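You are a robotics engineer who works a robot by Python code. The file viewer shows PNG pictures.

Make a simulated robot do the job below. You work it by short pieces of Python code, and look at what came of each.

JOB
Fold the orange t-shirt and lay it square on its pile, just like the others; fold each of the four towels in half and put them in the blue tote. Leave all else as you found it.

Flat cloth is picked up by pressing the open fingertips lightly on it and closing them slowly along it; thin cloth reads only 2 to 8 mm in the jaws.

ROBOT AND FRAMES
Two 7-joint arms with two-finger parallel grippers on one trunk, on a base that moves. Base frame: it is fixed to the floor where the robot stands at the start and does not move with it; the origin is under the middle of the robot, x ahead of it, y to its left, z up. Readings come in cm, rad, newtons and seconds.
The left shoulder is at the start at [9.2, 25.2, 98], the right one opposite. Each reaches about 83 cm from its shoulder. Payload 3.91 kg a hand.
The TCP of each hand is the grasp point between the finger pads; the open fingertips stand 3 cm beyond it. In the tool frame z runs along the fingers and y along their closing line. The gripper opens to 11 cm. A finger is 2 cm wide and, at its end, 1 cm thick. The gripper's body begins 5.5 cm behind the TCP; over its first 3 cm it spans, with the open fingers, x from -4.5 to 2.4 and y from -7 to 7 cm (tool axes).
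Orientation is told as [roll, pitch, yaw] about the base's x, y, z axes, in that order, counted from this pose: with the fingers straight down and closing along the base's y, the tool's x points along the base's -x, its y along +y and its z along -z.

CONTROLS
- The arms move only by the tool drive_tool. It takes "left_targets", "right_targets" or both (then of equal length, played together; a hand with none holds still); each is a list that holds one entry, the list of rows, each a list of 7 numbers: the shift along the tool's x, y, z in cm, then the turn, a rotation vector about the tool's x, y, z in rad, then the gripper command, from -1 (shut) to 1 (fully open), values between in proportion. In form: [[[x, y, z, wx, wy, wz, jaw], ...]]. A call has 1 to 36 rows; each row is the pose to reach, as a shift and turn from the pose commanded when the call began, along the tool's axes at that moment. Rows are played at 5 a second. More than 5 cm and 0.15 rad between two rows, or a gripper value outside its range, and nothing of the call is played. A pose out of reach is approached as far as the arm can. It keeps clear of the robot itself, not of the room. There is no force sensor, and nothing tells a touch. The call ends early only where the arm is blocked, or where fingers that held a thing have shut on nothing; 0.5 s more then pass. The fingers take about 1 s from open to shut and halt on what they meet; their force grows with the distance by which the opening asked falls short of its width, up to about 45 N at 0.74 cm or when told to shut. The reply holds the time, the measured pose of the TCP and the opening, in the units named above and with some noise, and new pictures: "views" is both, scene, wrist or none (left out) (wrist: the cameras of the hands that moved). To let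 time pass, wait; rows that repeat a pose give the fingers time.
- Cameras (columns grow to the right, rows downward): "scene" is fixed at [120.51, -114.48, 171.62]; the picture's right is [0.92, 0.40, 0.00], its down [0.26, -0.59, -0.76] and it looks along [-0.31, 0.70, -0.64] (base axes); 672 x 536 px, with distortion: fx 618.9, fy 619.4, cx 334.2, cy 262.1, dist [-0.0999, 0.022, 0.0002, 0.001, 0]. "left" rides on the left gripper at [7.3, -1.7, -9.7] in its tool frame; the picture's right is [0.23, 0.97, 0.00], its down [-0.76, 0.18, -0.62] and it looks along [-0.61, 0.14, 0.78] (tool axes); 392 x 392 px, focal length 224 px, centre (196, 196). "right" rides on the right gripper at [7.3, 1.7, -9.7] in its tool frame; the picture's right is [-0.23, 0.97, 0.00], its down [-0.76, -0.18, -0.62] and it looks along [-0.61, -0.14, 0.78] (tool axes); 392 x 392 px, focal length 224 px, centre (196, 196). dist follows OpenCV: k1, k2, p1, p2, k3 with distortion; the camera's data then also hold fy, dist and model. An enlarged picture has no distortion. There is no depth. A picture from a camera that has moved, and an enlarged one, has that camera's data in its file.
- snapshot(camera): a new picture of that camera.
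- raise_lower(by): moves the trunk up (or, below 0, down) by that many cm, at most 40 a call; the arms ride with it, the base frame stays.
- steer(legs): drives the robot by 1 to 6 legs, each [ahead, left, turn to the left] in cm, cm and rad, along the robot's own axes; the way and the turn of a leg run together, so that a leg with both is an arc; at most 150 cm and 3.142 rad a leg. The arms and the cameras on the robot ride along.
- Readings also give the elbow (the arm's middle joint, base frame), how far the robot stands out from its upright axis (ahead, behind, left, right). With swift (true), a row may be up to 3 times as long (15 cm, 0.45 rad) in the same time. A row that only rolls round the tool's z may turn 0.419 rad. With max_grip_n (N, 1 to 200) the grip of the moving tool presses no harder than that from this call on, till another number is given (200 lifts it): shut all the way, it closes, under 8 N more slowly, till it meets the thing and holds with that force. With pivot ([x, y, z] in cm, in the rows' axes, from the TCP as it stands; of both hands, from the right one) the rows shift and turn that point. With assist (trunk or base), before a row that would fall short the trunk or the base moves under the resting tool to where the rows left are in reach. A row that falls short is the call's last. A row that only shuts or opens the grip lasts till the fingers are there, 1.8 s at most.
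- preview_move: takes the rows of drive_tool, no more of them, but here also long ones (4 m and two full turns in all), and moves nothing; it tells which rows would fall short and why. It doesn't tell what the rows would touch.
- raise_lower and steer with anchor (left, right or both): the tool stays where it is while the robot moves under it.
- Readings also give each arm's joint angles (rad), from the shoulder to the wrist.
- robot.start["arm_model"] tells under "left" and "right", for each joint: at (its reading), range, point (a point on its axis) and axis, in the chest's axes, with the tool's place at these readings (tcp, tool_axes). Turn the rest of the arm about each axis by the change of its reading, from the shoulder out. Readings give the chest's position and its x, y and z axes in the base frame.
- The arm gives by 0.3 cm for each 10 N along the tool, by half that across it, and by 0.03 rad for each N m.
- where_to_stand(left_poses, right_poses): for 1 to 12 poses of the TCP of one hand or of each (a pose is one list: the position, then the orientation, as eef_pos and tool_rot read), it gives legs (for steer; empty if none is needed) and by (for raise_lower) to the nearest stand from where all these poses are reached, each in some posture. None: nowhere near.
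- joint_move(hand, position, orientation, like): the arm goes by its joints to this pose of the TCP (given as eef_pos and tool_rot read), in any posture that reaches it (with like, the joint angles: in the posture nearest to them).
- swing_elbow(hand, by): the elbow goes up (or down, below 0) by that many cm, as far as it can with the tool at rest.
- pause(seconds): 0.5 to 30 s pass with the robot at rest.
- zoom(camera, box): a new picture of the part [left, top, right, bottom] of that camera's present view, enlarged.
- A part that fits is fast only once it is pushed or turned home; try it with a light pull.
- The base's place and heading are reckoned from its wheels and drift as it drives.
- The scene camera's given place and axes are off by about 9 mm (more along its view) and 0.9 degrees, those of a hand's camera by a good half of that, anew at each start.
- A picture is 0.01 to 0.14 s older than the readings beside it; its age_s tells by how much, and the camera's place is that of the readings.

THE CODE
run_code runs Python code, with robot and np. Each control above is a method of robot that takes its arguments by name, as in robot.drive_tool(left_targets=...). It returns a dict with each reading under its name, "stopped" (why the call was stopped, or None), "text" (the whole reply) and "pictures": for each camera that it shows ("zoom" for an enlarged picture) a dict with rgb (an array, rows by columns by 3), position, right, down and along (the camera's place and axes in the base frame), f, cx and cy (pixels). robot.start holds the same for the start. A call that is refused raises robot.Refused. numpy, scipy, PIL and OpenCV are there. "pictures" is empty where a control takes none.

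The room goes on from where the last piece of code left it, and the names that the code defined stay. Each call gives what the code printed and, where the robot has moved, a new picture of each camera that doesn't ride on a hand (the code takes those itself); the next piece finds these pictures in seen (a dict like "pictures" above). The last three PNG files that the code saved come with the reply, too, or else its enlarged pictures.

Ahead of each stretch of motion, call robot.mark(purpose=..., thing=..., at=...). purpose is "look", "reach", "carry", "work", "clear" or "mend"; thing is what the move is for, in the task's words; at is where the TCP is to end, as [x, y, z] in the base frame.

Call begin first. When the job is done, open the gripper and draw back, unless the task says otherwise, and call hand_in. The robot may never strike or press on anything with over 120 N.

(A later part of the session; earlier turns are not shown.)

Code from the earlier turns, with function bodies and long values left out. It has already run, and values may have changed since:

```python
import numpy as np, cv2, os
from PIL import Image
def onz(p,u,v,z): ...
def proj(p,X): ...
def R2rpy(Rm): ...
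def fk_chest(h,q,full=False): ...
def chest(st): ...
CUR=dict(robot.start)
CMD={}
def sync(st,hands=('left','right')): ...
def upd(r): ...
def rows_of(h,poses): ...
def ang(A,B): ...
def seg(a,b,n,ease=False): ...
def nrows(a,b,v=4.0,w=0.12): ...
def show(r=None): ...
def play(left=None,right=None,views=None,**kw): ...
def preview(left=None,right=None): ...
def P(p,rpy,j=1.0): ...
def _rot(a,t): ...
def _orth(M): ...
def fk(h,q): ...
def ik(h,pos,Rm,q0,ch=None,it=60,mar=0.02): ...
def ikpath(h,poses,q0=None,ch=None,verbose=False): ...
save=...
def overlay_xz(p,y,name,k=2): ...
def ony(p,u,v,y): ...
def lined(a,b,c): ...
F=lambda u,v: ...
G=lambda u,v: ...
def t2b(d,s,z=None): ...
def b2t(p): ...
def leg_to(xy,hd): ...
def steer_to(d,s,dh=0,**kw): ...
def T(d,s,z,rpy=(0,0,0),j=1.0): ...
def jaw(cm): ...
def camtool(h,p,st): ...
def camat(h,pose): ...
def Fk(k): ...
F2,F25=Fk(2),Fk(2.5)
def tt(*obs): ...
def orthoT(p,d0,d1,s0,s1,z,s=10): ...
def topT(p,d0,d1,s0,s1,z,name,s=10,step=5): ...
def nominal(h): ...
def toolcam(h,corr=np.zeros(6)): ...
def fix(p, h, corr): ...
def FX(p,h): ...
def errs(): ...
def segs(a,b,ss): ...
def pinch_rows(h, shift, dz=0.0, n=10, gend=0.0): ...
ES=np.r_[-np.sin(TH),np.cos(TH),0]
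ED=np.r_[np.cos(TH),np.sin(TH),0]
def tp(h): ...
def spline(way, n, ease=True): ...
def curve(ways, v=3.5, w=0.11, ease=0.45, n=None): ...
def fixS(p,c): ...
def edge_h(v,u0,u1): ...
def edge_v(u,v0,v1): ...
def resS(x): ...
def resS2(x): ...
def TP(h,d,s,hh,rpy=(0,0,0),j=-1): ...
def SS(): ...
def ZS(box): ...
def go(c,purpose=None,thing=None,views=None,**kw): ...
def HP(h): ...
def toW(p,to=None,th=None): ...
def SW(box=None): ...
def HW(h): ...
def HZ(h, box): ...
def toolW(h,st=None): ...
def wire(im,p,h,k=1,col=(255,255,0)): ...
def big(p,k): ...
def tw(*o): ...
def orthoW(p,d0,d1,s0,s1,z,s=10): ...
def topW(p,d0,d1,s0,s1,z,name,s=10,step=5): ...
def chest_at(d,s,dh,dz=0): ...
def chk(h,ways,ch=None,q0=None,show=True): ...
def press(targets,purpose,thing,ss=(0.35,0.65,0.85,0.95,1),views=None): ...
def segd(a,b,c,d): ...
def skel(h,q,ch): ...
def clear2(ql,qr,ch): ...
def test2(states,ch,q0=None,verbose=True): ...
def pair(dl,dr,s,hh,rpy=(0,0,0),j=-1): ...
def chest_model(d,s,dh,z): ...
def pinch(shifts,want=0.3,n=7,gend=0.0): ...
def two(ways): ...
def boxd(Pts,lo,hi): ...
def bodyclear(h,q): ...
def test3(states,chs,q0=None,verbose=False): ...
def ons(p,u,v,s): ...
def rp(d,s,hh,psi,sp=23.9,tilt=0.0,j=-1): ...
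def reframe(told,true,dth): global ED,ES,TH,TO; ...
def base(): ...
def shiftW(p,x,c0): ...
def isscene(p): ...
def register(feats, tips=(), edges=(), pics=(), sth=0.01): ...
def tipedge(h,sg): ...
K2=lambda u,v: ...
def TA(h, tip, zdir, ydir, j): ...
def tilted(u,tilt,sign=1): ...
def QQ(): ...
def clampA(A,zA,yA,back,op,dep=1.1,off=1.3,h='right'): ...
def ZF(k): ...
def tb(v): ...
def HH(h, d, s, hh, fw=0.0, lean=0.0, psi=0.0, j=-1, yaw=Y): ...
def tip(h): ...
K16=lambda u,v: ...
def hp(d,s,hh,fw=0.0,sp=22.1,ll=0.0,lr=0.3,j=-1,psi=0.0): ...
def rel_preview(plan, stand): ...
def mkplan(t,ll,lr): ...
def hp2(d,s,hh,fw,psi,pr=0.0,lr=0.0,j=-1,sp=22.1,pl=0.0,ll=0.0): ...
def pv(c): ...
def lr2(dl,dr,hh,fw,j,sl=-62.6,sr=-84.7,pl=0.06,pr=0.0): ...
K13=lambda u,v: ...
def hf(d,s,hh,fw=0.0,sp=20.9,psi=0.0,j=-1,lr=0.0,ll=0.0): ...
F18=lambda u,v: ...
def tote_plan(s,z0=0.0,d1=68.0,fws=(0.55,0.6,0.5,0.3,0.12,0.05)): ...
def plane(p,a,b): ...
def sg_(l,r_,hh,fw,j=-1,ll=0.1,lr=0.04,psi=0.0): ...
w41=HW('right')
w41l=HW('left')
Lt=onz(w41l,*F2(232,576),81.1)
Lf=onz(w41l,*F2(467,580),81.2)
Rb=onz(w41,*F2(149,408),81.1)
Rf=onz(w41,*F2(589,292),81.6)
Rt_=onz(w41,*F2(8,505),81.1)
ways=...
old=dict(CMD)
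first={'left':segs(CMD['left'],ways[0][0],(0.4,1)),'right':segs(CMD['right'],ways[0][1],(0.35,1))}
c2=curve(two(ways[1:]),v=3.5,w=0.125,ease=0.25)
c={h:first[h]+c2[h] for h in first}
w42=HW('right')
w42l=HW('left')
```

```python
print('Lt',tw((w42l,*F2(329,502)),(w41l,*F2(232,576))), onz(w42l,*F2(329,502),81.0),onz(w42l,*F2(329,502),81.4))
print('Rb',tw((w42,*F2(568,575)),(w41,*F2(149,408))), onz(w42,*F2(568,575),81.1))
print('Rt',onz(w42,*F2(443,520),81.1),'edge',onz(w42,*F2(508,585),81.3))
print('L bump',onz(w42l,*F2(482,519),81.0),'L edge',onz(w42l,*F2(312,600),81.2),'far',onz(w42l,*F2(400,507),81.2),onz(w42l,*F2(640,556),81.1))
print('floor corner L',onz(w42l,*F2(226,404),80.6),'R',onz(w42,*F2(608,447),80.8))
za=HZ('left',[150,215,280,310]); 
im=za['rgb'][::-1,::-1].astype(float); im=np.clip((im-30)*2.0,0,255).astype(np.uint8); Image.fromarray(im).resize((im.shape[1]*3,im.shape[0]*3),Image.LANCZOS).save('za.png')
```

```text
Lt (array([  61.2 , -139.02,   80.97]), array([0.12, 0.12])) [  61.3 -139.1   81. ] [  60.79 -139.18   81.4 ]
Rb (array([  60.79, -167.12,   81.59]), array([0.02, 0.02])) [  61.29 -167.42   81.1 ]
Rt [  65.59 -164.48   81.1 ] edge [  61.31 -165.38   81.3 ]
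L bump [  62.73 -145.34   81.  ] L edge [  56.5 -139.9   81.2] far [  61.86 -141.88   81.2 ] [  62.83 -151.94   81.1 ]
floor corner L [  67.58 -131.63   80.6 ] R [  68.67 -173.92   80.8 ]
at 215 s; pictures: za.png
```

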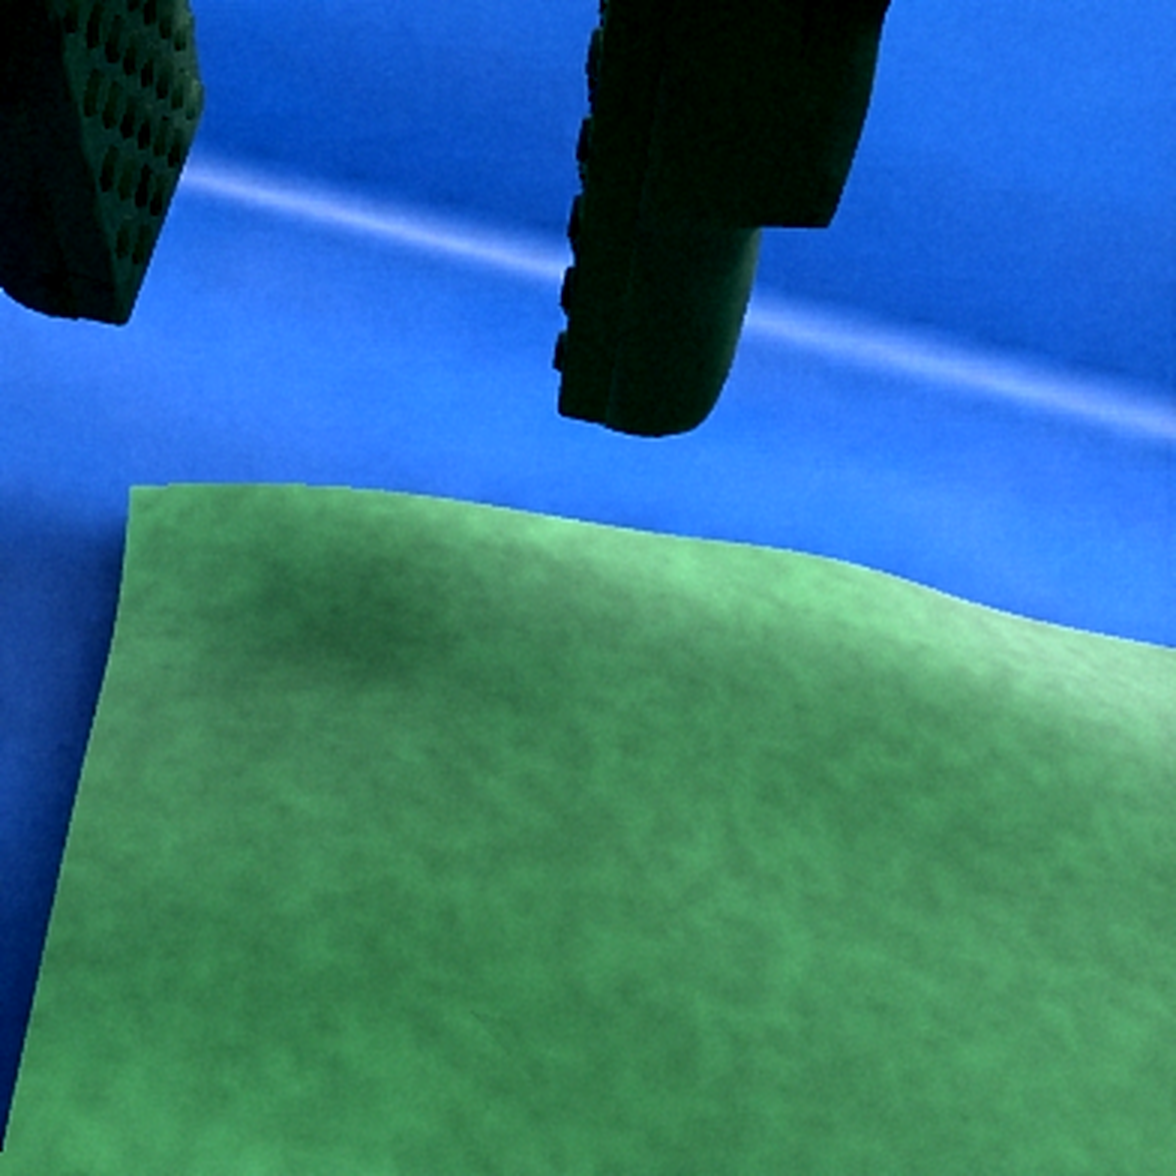

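```python
t={'left':HH('left',60.55,-141.3,1.2,0.52,0.125,0.06,jaw(2.8),yaw=0),'right':HH('right',63.8,-162.55,1.05,0.58,0.0,0.05,jaw(3.4),yaw=0)}
r=press(t,'mend','green towel',ss=(0.4,0.75,0.92,1))
w43=HW('right'); w43l=HW('left')
def both(l,r_,name,box=(110,170,290,330),g=1.6,k=4):
    ims=[]
    for h in('left','right'):
        z=HZ(h,list(box)); im=z['rgb'][::-1,::-1].astype(float); im=np.clip(255*(im/255)**0.75*g/1.3,0,255).astype(np.uint8)
        ims.append(cv2.resize(im,None,fx=2,fy=2,interpolation=cv2.INTER_CUBIC))
    Image.fromarray(np.hstack(ims)).save(name)
both(None,None,'b43.png')
```

```text
{'left': [-0.0, 0.04, 0.11, 2.82], 'right': [-0.05, 0.09, 0.28, 3.33]}
at 216 s; pictures: scene, b43.png
```

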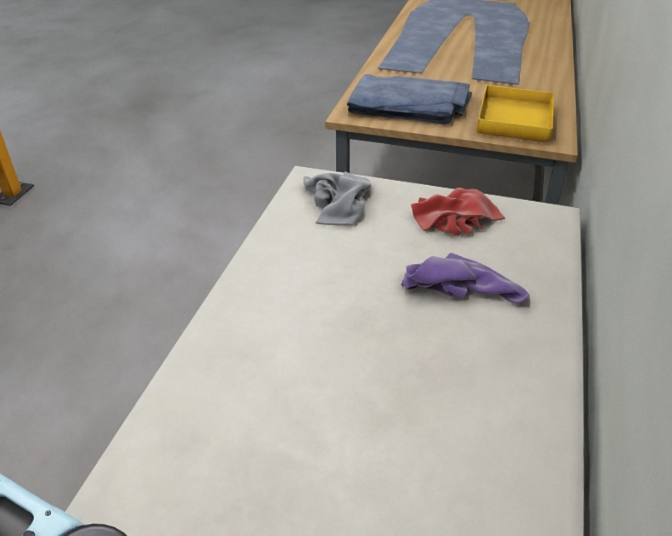

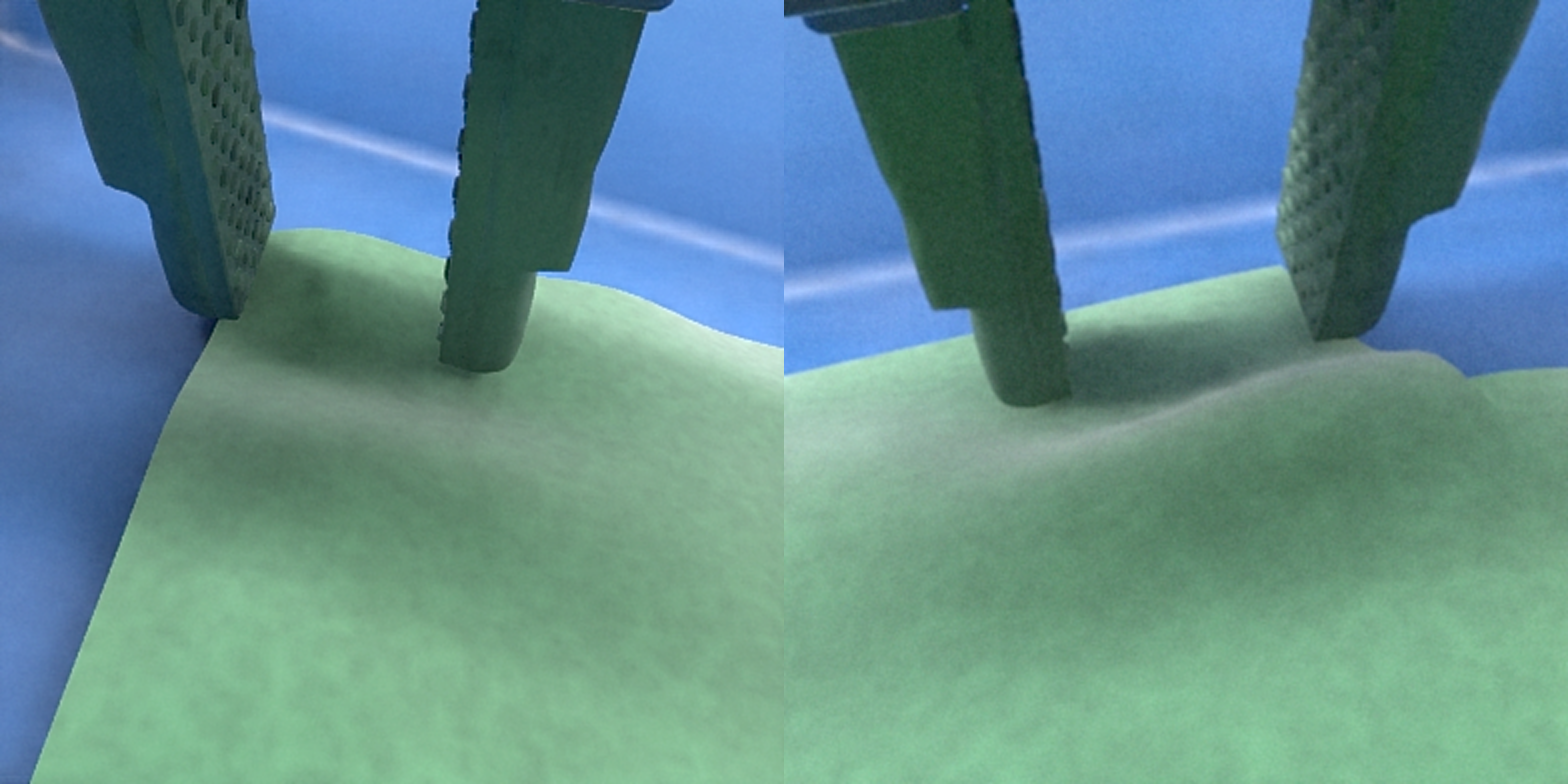

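```python
r=pinch({'left':-1.15*ES+0.05*ED,'right':1.4*ES-0.07*ED},want=0.28,n=7)
both(None,None,'b44.png')
```

```text
{'left': [0.1, 0.18, 0.21, 0.0], 'right': [0.01, 0.02, 0.29, 0.41]}
at 218 s; pictures: scene, b44.png
```

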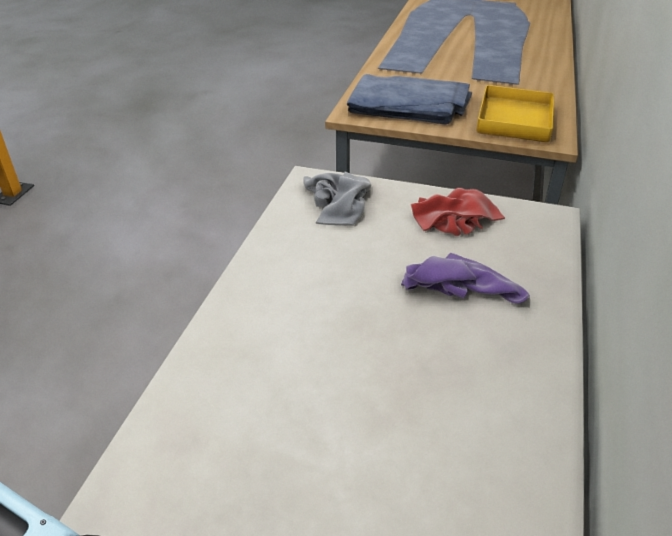

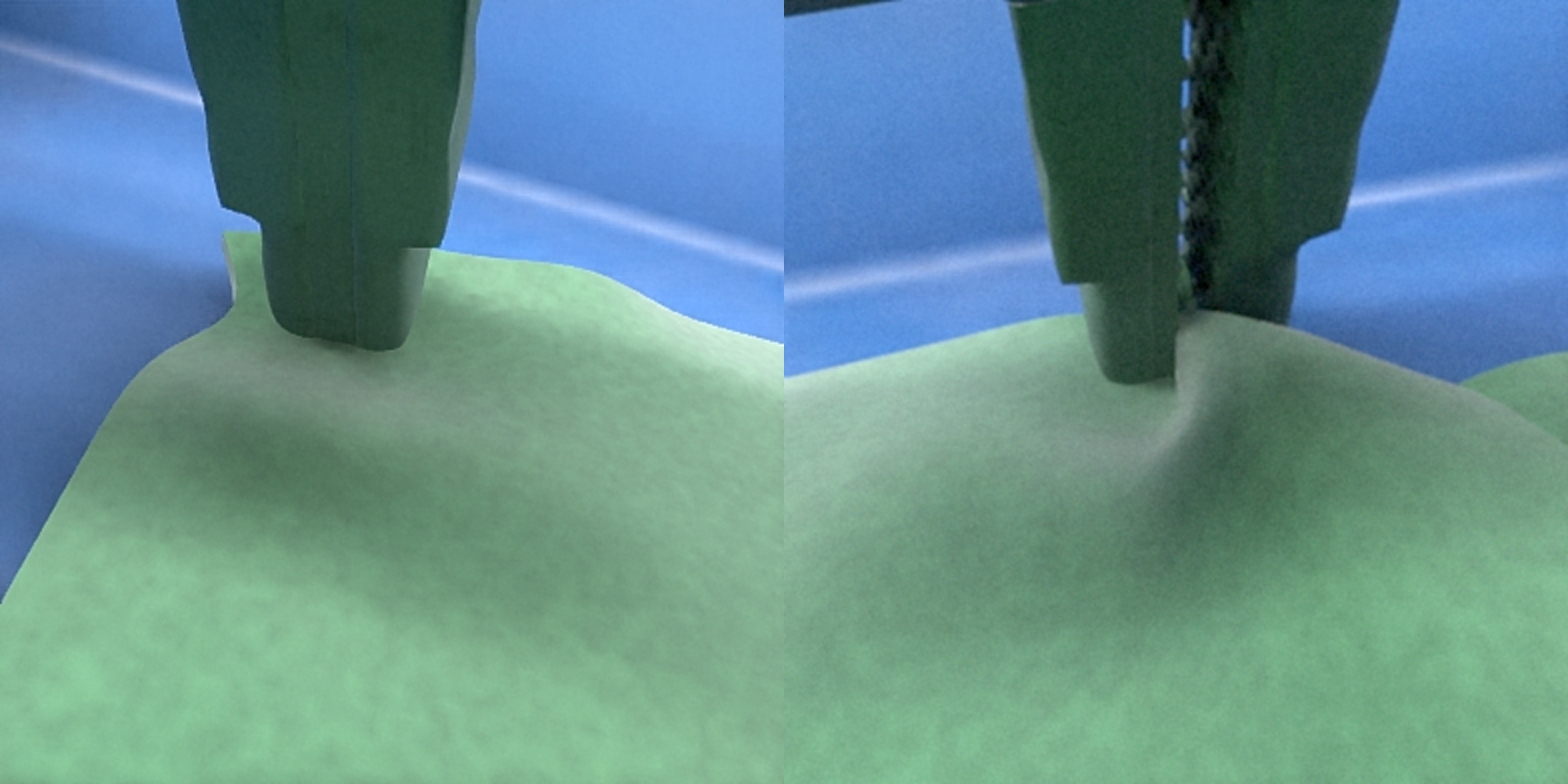

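```python
print(tip('left'))
a=CMD['left']; b=HH('left',60.3,-142.0,2.4,0.52,0.14,0.06,jaw(0.8),yaw=0); c_=HH('left',60.0,-141.0,2.8,0.5,0.18,0.06,jaw(4.2),yaw=0)
c={'left':[seg(a,b,2)[0][:2]+(-1.0,),b]+segs(b,c_,(0.55,1))}
r=go(c,'mend','green towel')
w45l=HW('left'); save(w45l,'w45l.png',2)
both(None,None,'b45.png')
```

```text
[  60.6  -142.45   81.18]
{'left': [-0.01, 0.06, -0.02, 4.22], 'right': [0.02, 0.03, 0.29, 0.41]}
at 220 s; pictures: scene, w45l.png, b45.png
```

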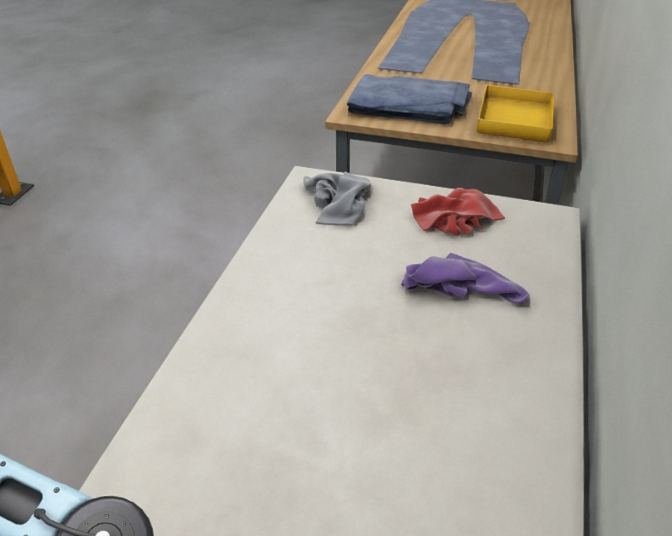

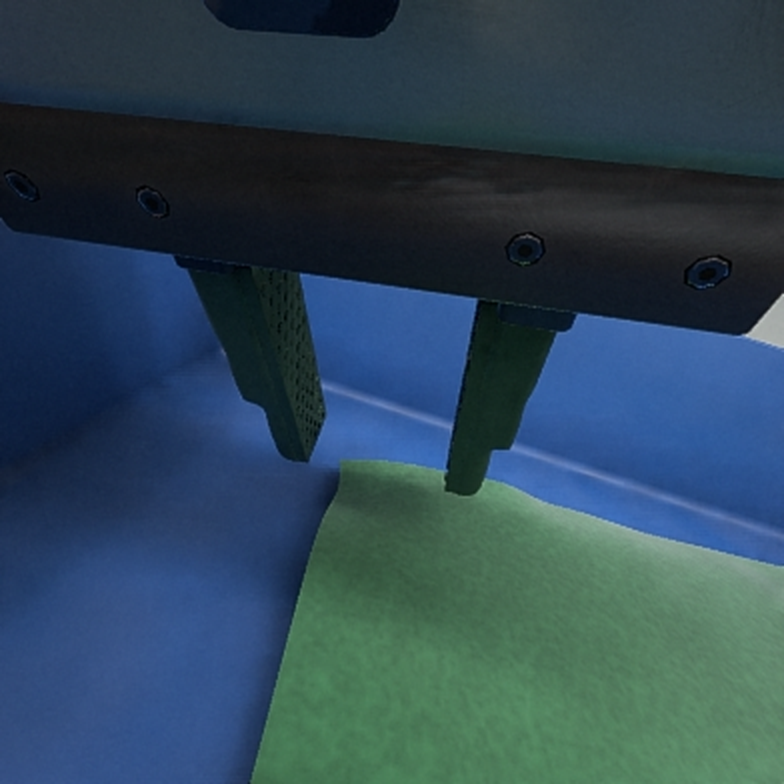

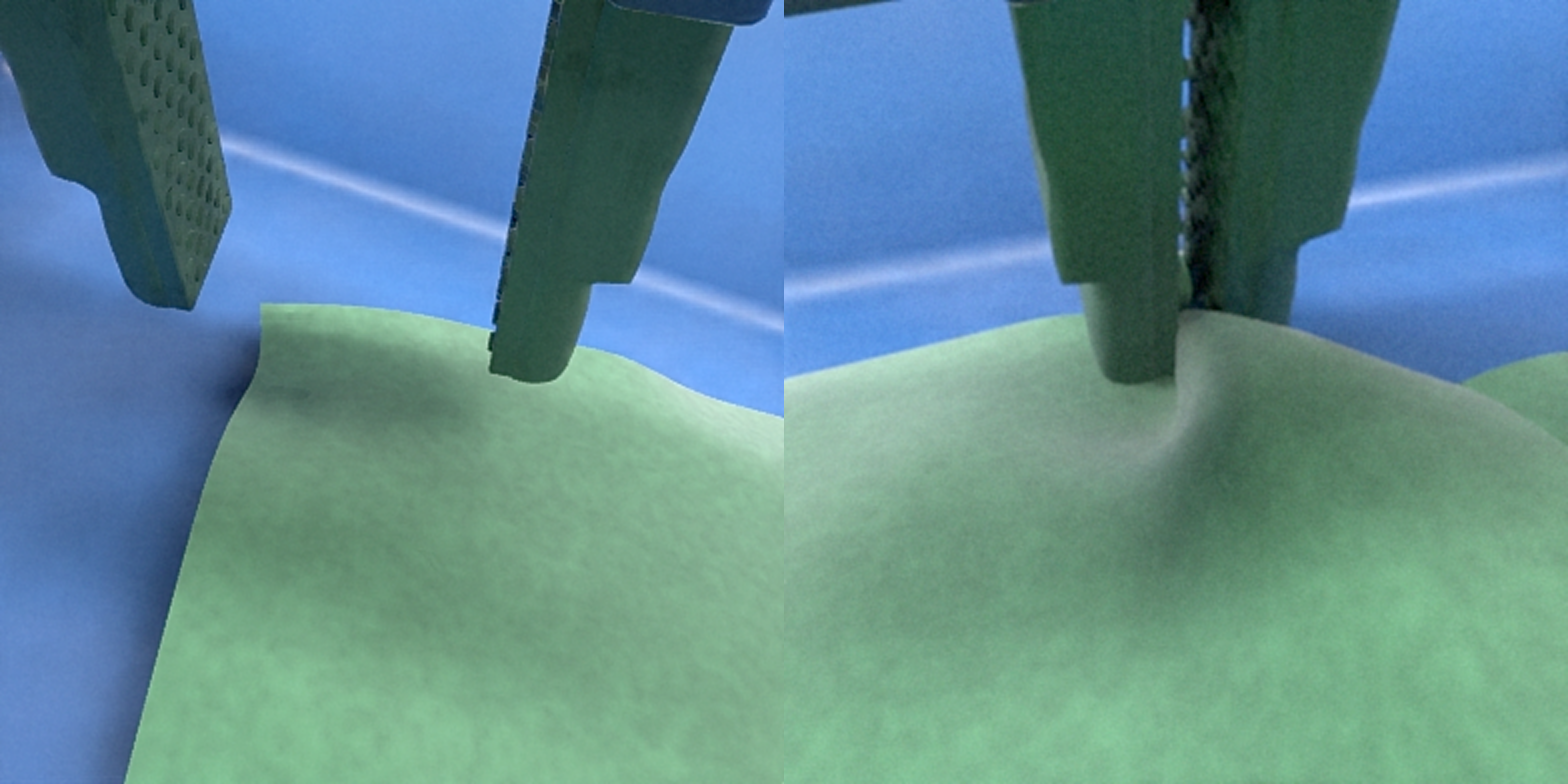

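```python
for uv in [(340,461),(338,490),(320,522),(300,585)]: print(onz(w45l,*F2(*uv),81.15))
print('floor corner',onz(w45l,*F2(224,352),80.6))
pos,Rm,gap=toolW('left')
for sg in(1,-1): print('tip corner',pos+Rm@[1,sg*gap/2,3])
for x in(-4.5,2.4): print('body',pos+Rm@[x,7,-5.5],pos+Rm@[x,7,-8.5])
```

```text
[  60.91 -139.59   81.15]
[  59.32 -139.97   81.15]
[  57.67 -139.89   81.15]
[  55.38 -140.12   81.15]
floor corner [  67.64 -131.6    80.6 ]
tip corner [  59.18 -138.91   82.12]
tip corner [  59.06 -143.08   82.78]
body [  60.03 -132.52   91.33] [  58.58 -132.07   93.92]
body [  53.99 -132.88   88.01] [  52.54 -132.42   90.6 ]
at 220 s; pictures: none, as the robot has not moved
```

```python
r=press({'left':HH('left',60.3,-141.5,0.95,0.5,0.18,0.06,jaw(3.9),yaw=0)},'mend','green towel',ss=(0.55,0.88,1))
both(None,None,'b46.png')
```

```text
{'left': [-0.02, 0.14, 0.18, 3.94], 'right': [-0.02, 0.05, 0.3, 0.41]}
at 221 s; pictures: scene, b46.png
```

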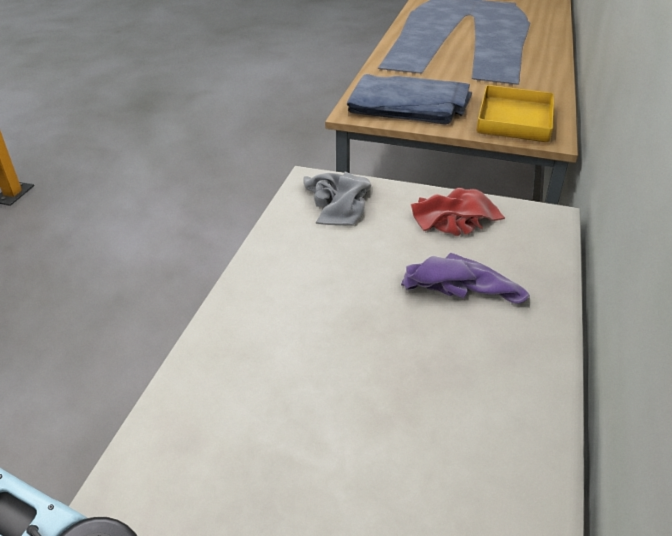

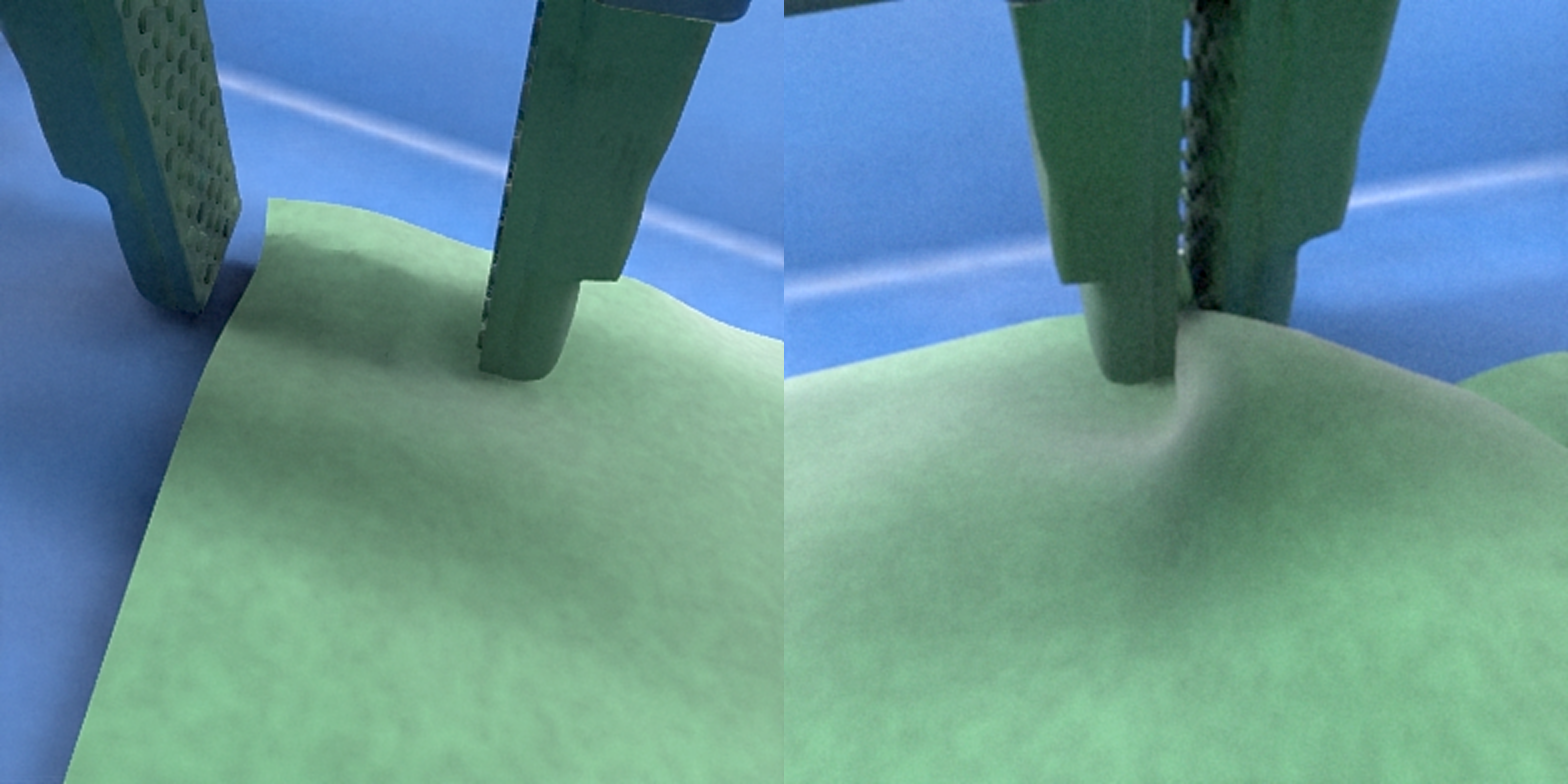

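```python
r=pinch({'left':-1.75*ES-0.05*ED+np.array([0,0,0.15])},want=0.25,n=8)
both(None,None,'b47.png')
```

```text
{'left': [0.01, 0.02, 0.12, 0.41], 'right': [-0.0, 0.04, 0.29, 0.41]}
at 223 s; pictures: scene, b47.png
```

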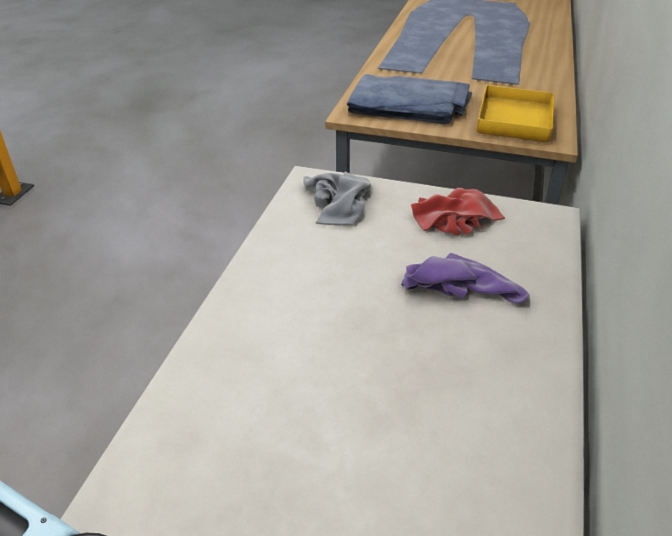

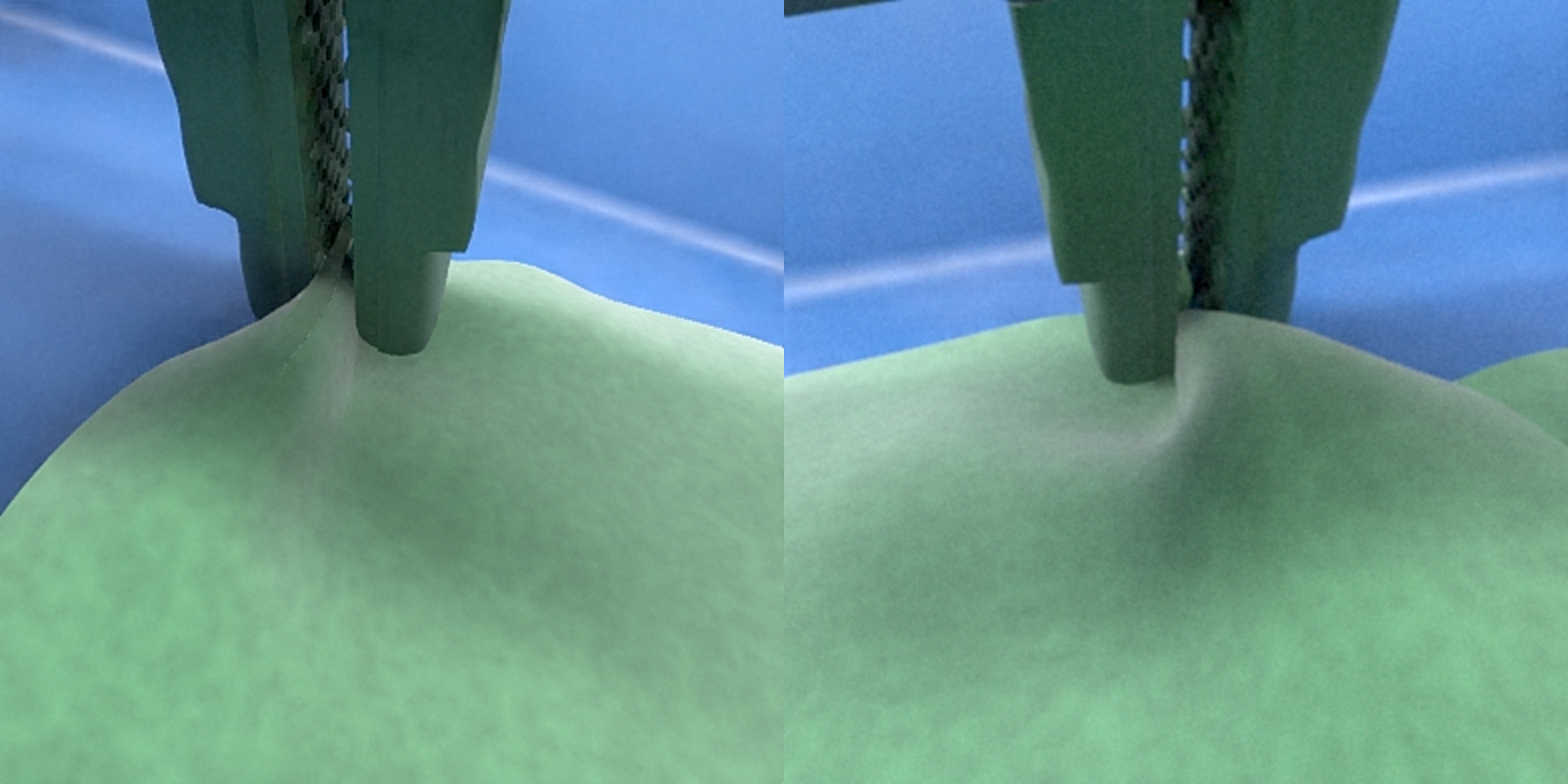

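```python
def sg2(l,r_,hh,fw,psi,ll=0.12,lr=0.02,j=-1): return (HH('left',l[0],l[1],hh,fw,ll,psi,j,yaw=0),HH('right',r_[0],r_[1],hh,fw+0.03,lr,psi,j,yaw=0))
print(tip('left'),tip('right'))
ways=[sg2((59.9,-143.4),(63.2,-161.3),4.2,0.53,0.04,0.16,0.0),sg2((56.5,-144.3),(58.2,-162.4),11.8,0.6,-0.03),sg2((48,-145.4),(48.2,-163.6),18.8,0.75,-0.1,0.1,0.04)]
c=curve(two(ways),v=2.3)
r=go(c,'mend','green towel')
w48=HW('right'); w48l=HW('left')
Image.fromarray(np.hstack([big(w48l,2)[::-1,::-1],big(w48,2)[::-1,::-1]])).save('w48.png')
```

```text
[  60.25 -143.25   81.25] [  63.73 -161.15   81.45]
{'left': [0.06, 0.12, -0.02, 0.41], 'right': [-0.01, 0.06, 0.08, 0.41]}
at 226 s; pictures: scene, w48.png
```

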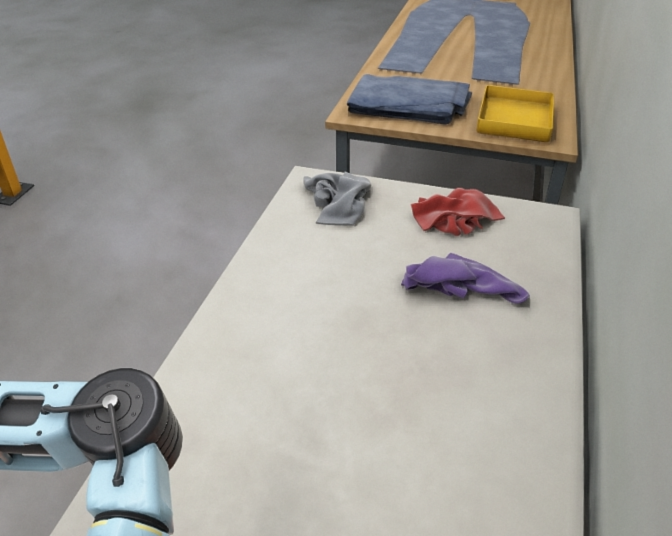

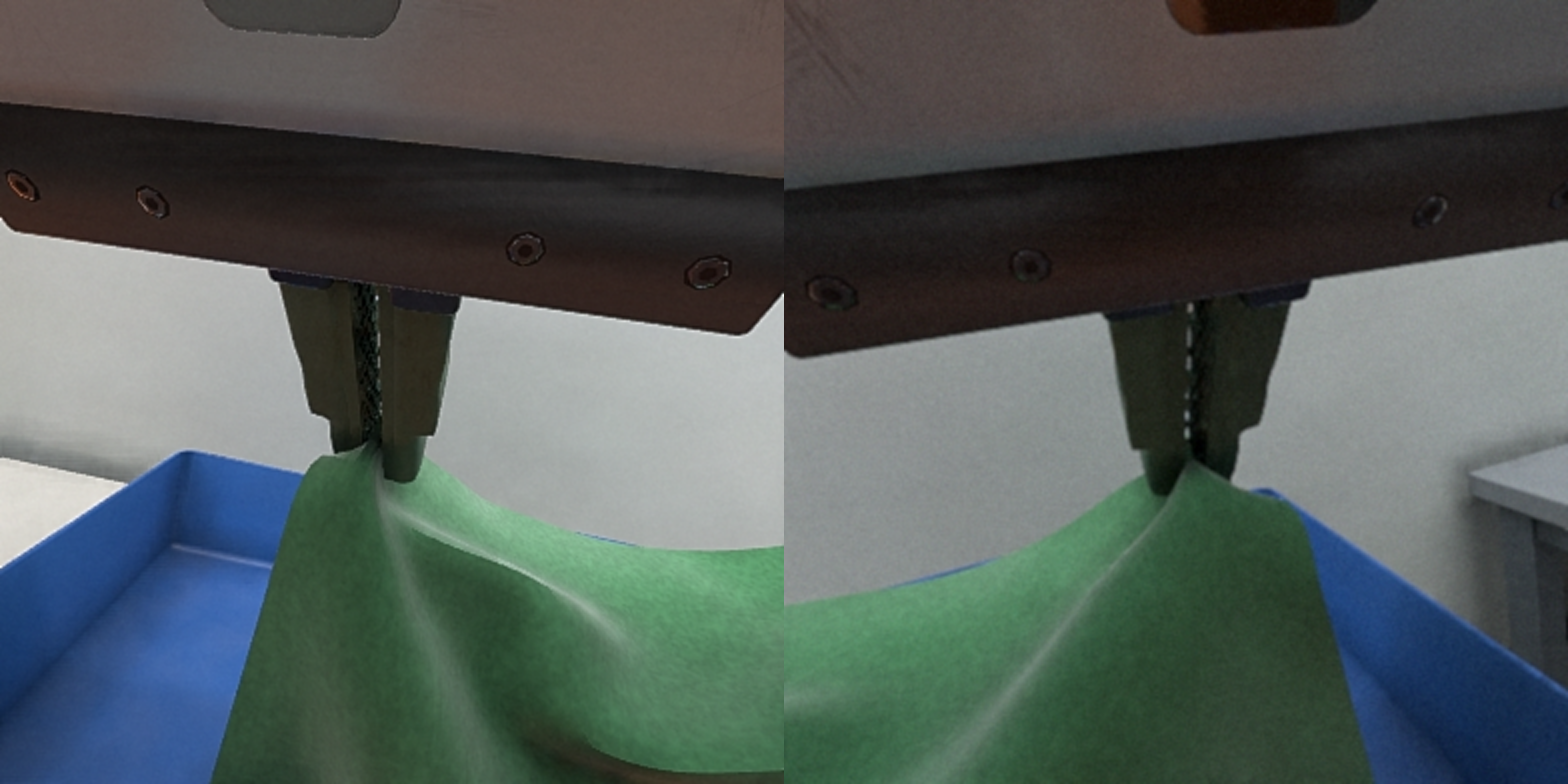

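```python
ways=[sg2((52.5,-145.4),(52.7,-163.7),14.2,0.66,-0.1,0.1,0.03),sg2((57,-145.4),(57.3,-163.8),8.3,0.56,-0.1),sg2((58.8,-145.4),(59.2,-163.8),4.2,0.5,-0.1)]
c=curve(two(ways),v=2.2)
r=go(c,'mend','green towel')
w49=HW('right'); w49l=HW('left')
def pair_pic(l,r_,name,k=2,g=0.75):
    im=np.hstack([big(l,k)[::-1,::-1],big(r_,k)[::-1,::-1]]).astype(float)
    Image.fromarray(np.clip(255*(im/255)**g,0,255).astype(np.uint8)).save(name)
pair_pic(w49l,w49,'w49.png')
```

```text
{'left': [0.04, 0.06, 0.02, 0.41], 'right': [-0.06, 0.09, 0.1, 0.41]}
at 229 s; pictures: scene, w49.png
```

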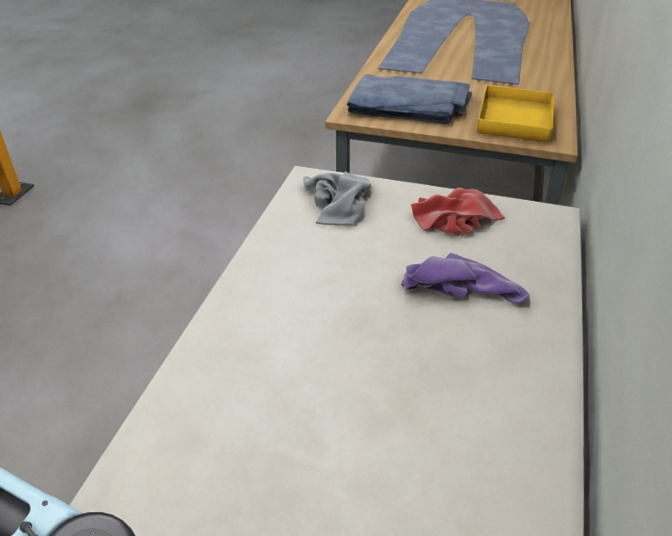

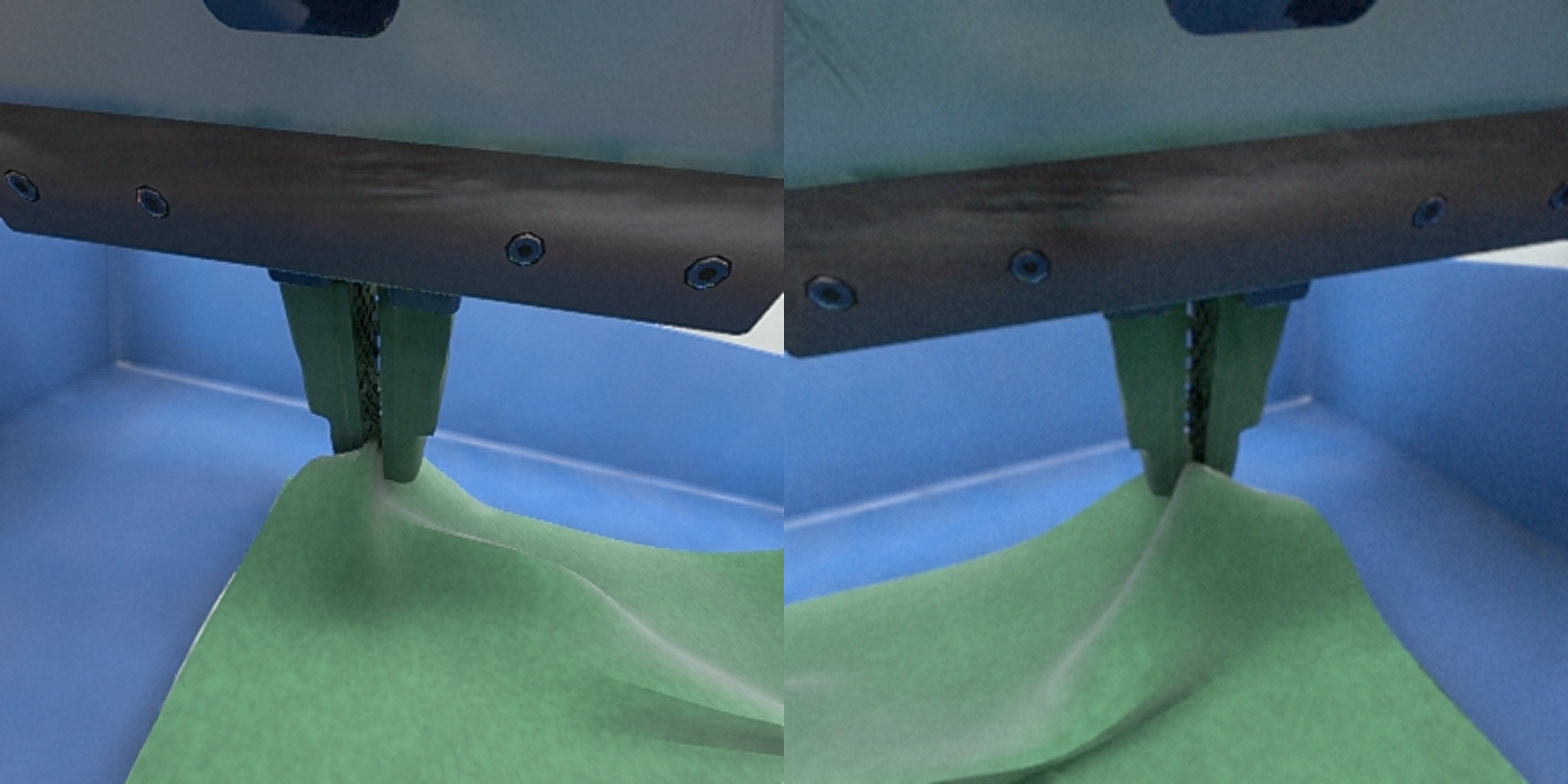

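```python
def pf(p,X,k=2): 
    uv=np.array(proj(p,np.array([X],float))).reshape(-1); return np.round((392-uv)*k)
for X in [(60.3,-141.8,81),(61.3,-141.8,81),(57,-141.8,81),(53,-141.8,81),(61,-150,81)]: print('L',X,pf(w49l,X))
for X in [(60.9,-167.2,81.4),(62,-167.2,81.4),(57,-167.4,81.4),(53,-167.6,81.4),(61,-158,81.4)]: print('R',X,pf(w49,X)+[784,0])
print('L edge',onz(w49l,*F2(130,778),81.4),onz(w49l,*F2(165,700),81.4),'R edge',onz(w49,*F2(1522-784,778),81.8),onz(w49,*F2(1440-784,690),81.8))
```

```text
L (60.3, -141.8, 81) [275. 480.]
L (61.3, -141.8, 81) [282. 465.]
L (57, -141.8, 81) [246. 542.]
L (53, -141.8, 81) [187. 668.]
L (61, -150, 81) [482. 511.]
R (60.9, -167.2, 81.4) [1266.  490.]
R (62, -167.2, 81.4) [1254.  476.]
R (57, -167.4, 81.4) [1330.  552.]
R (53, -167.6, 81.4) [1438.  659.]
R (61, -158, 81.4) [1027.  558.]
L edge [  50.72 -141.83   81.4 ] [  52.05 -141.78   81.4 ] R edge [  50.49 -166.9    81.8 ] [  52.21 -166.84   81.8 ]
at 229 s; pictures: none, as the robot has not moved
```

```python
def sg3(l,r_,hh,fw,j,psi=-0.1): return (HH('left',l[0],l[1],hh,fw,0.1,psi,j,yaw=0),HH('right',r_[0],r_[1],hh+0.15,fw,0.02,psi,j,yaw=0))
w0=(CMD['left'],CMD['right'])
w1=sg3((60.1,-145.3),(60.4,-164.0),1.85,0.5,-1); w2=sg3((60.2,-144.5),(60.3,-164.8),1.9,0.5,jaw(1.8)); w3=sg3((60.3,-143.7),(60.25,-165.3),2.2,0.5,jaw(3.4)); w4=sg3((60,-143.7),(60,-165.2),4.5,0.5,jaw(3.8))
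c={h:segs(w0[i],w1[i],(0.45,0.85,1))+[w2[i],w3[i]]+segs(w3[i],w4[i],(0.3,1)) for i,h in enumerate(('left','right'))}
old=dict(CMD); CMD['left'],CMD['right']=w4
c2=curve(two([sg3((56,-143),(56,-164.5),12,0.42,jaw(3.8),-0.05),sg3((46,-141),(46,-164),21,0.25,jaw(3.8),0)]),v=3.6,ease=0.3); CMD.update(old)
c={h:c[h]+c2[h] for h in c}
r=go(c,'mend','green towel')
w50=HW('right'); w50l=HW('left'); pair_pic(w50l,w50,'w50.png')
topW(w50l,35,72,-175,-130,81.3,'t50l.png',16); topW(w50,35,72,-175,-130,81.6,'t50r.png',16)
```

```text
{'left': [0.01, 0.1, 0.07, 3.81], 'right': [-0.06, 0.08, 0.02, 3.84]}
at 232 s; pictures: scene, w50.png, t50l.png, t50r.png
```

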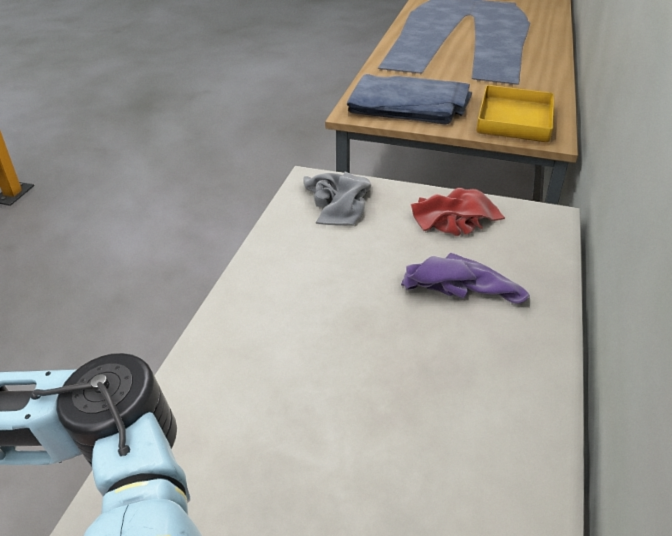

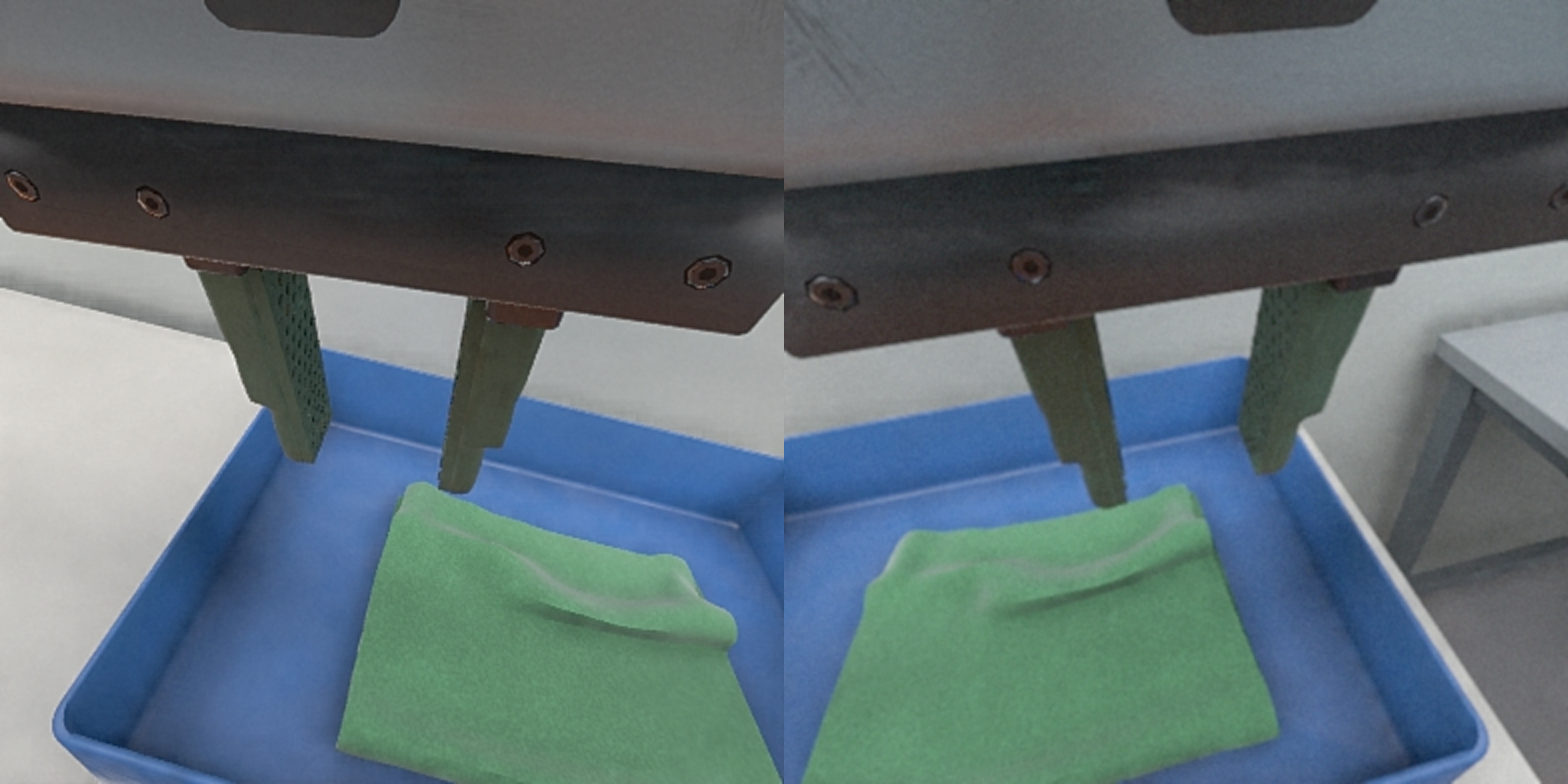

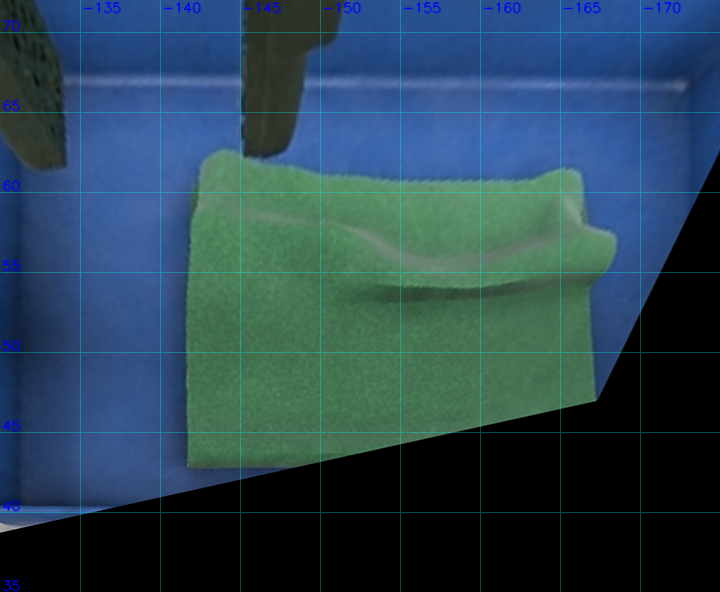

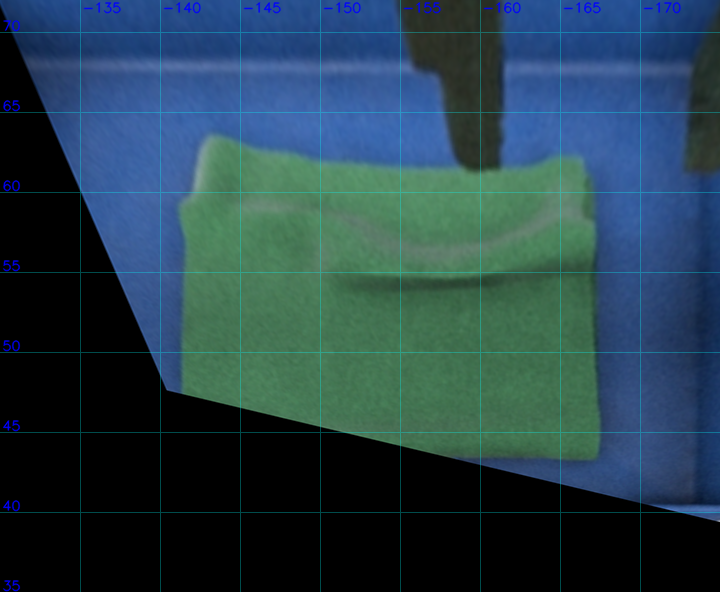

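```python
zg=SW([292,158,388,236]); save(zg,'zg.png',1.7,False)
zp=SW([395,235,535,325]); save(zp,'zp.png',1.9,False)
zr=SW([405,172,513,250]); save(zr,'zr.png',1.8,False)
print(zg['rgb'].shape,zp['rgb'].shape,zr['rgb'].shape)
```

```text
(538, 672, 3) (538, 672, 3) (538, 672, 3)
at 232 s; pictures: zg.png, zp.png, zr.png
```

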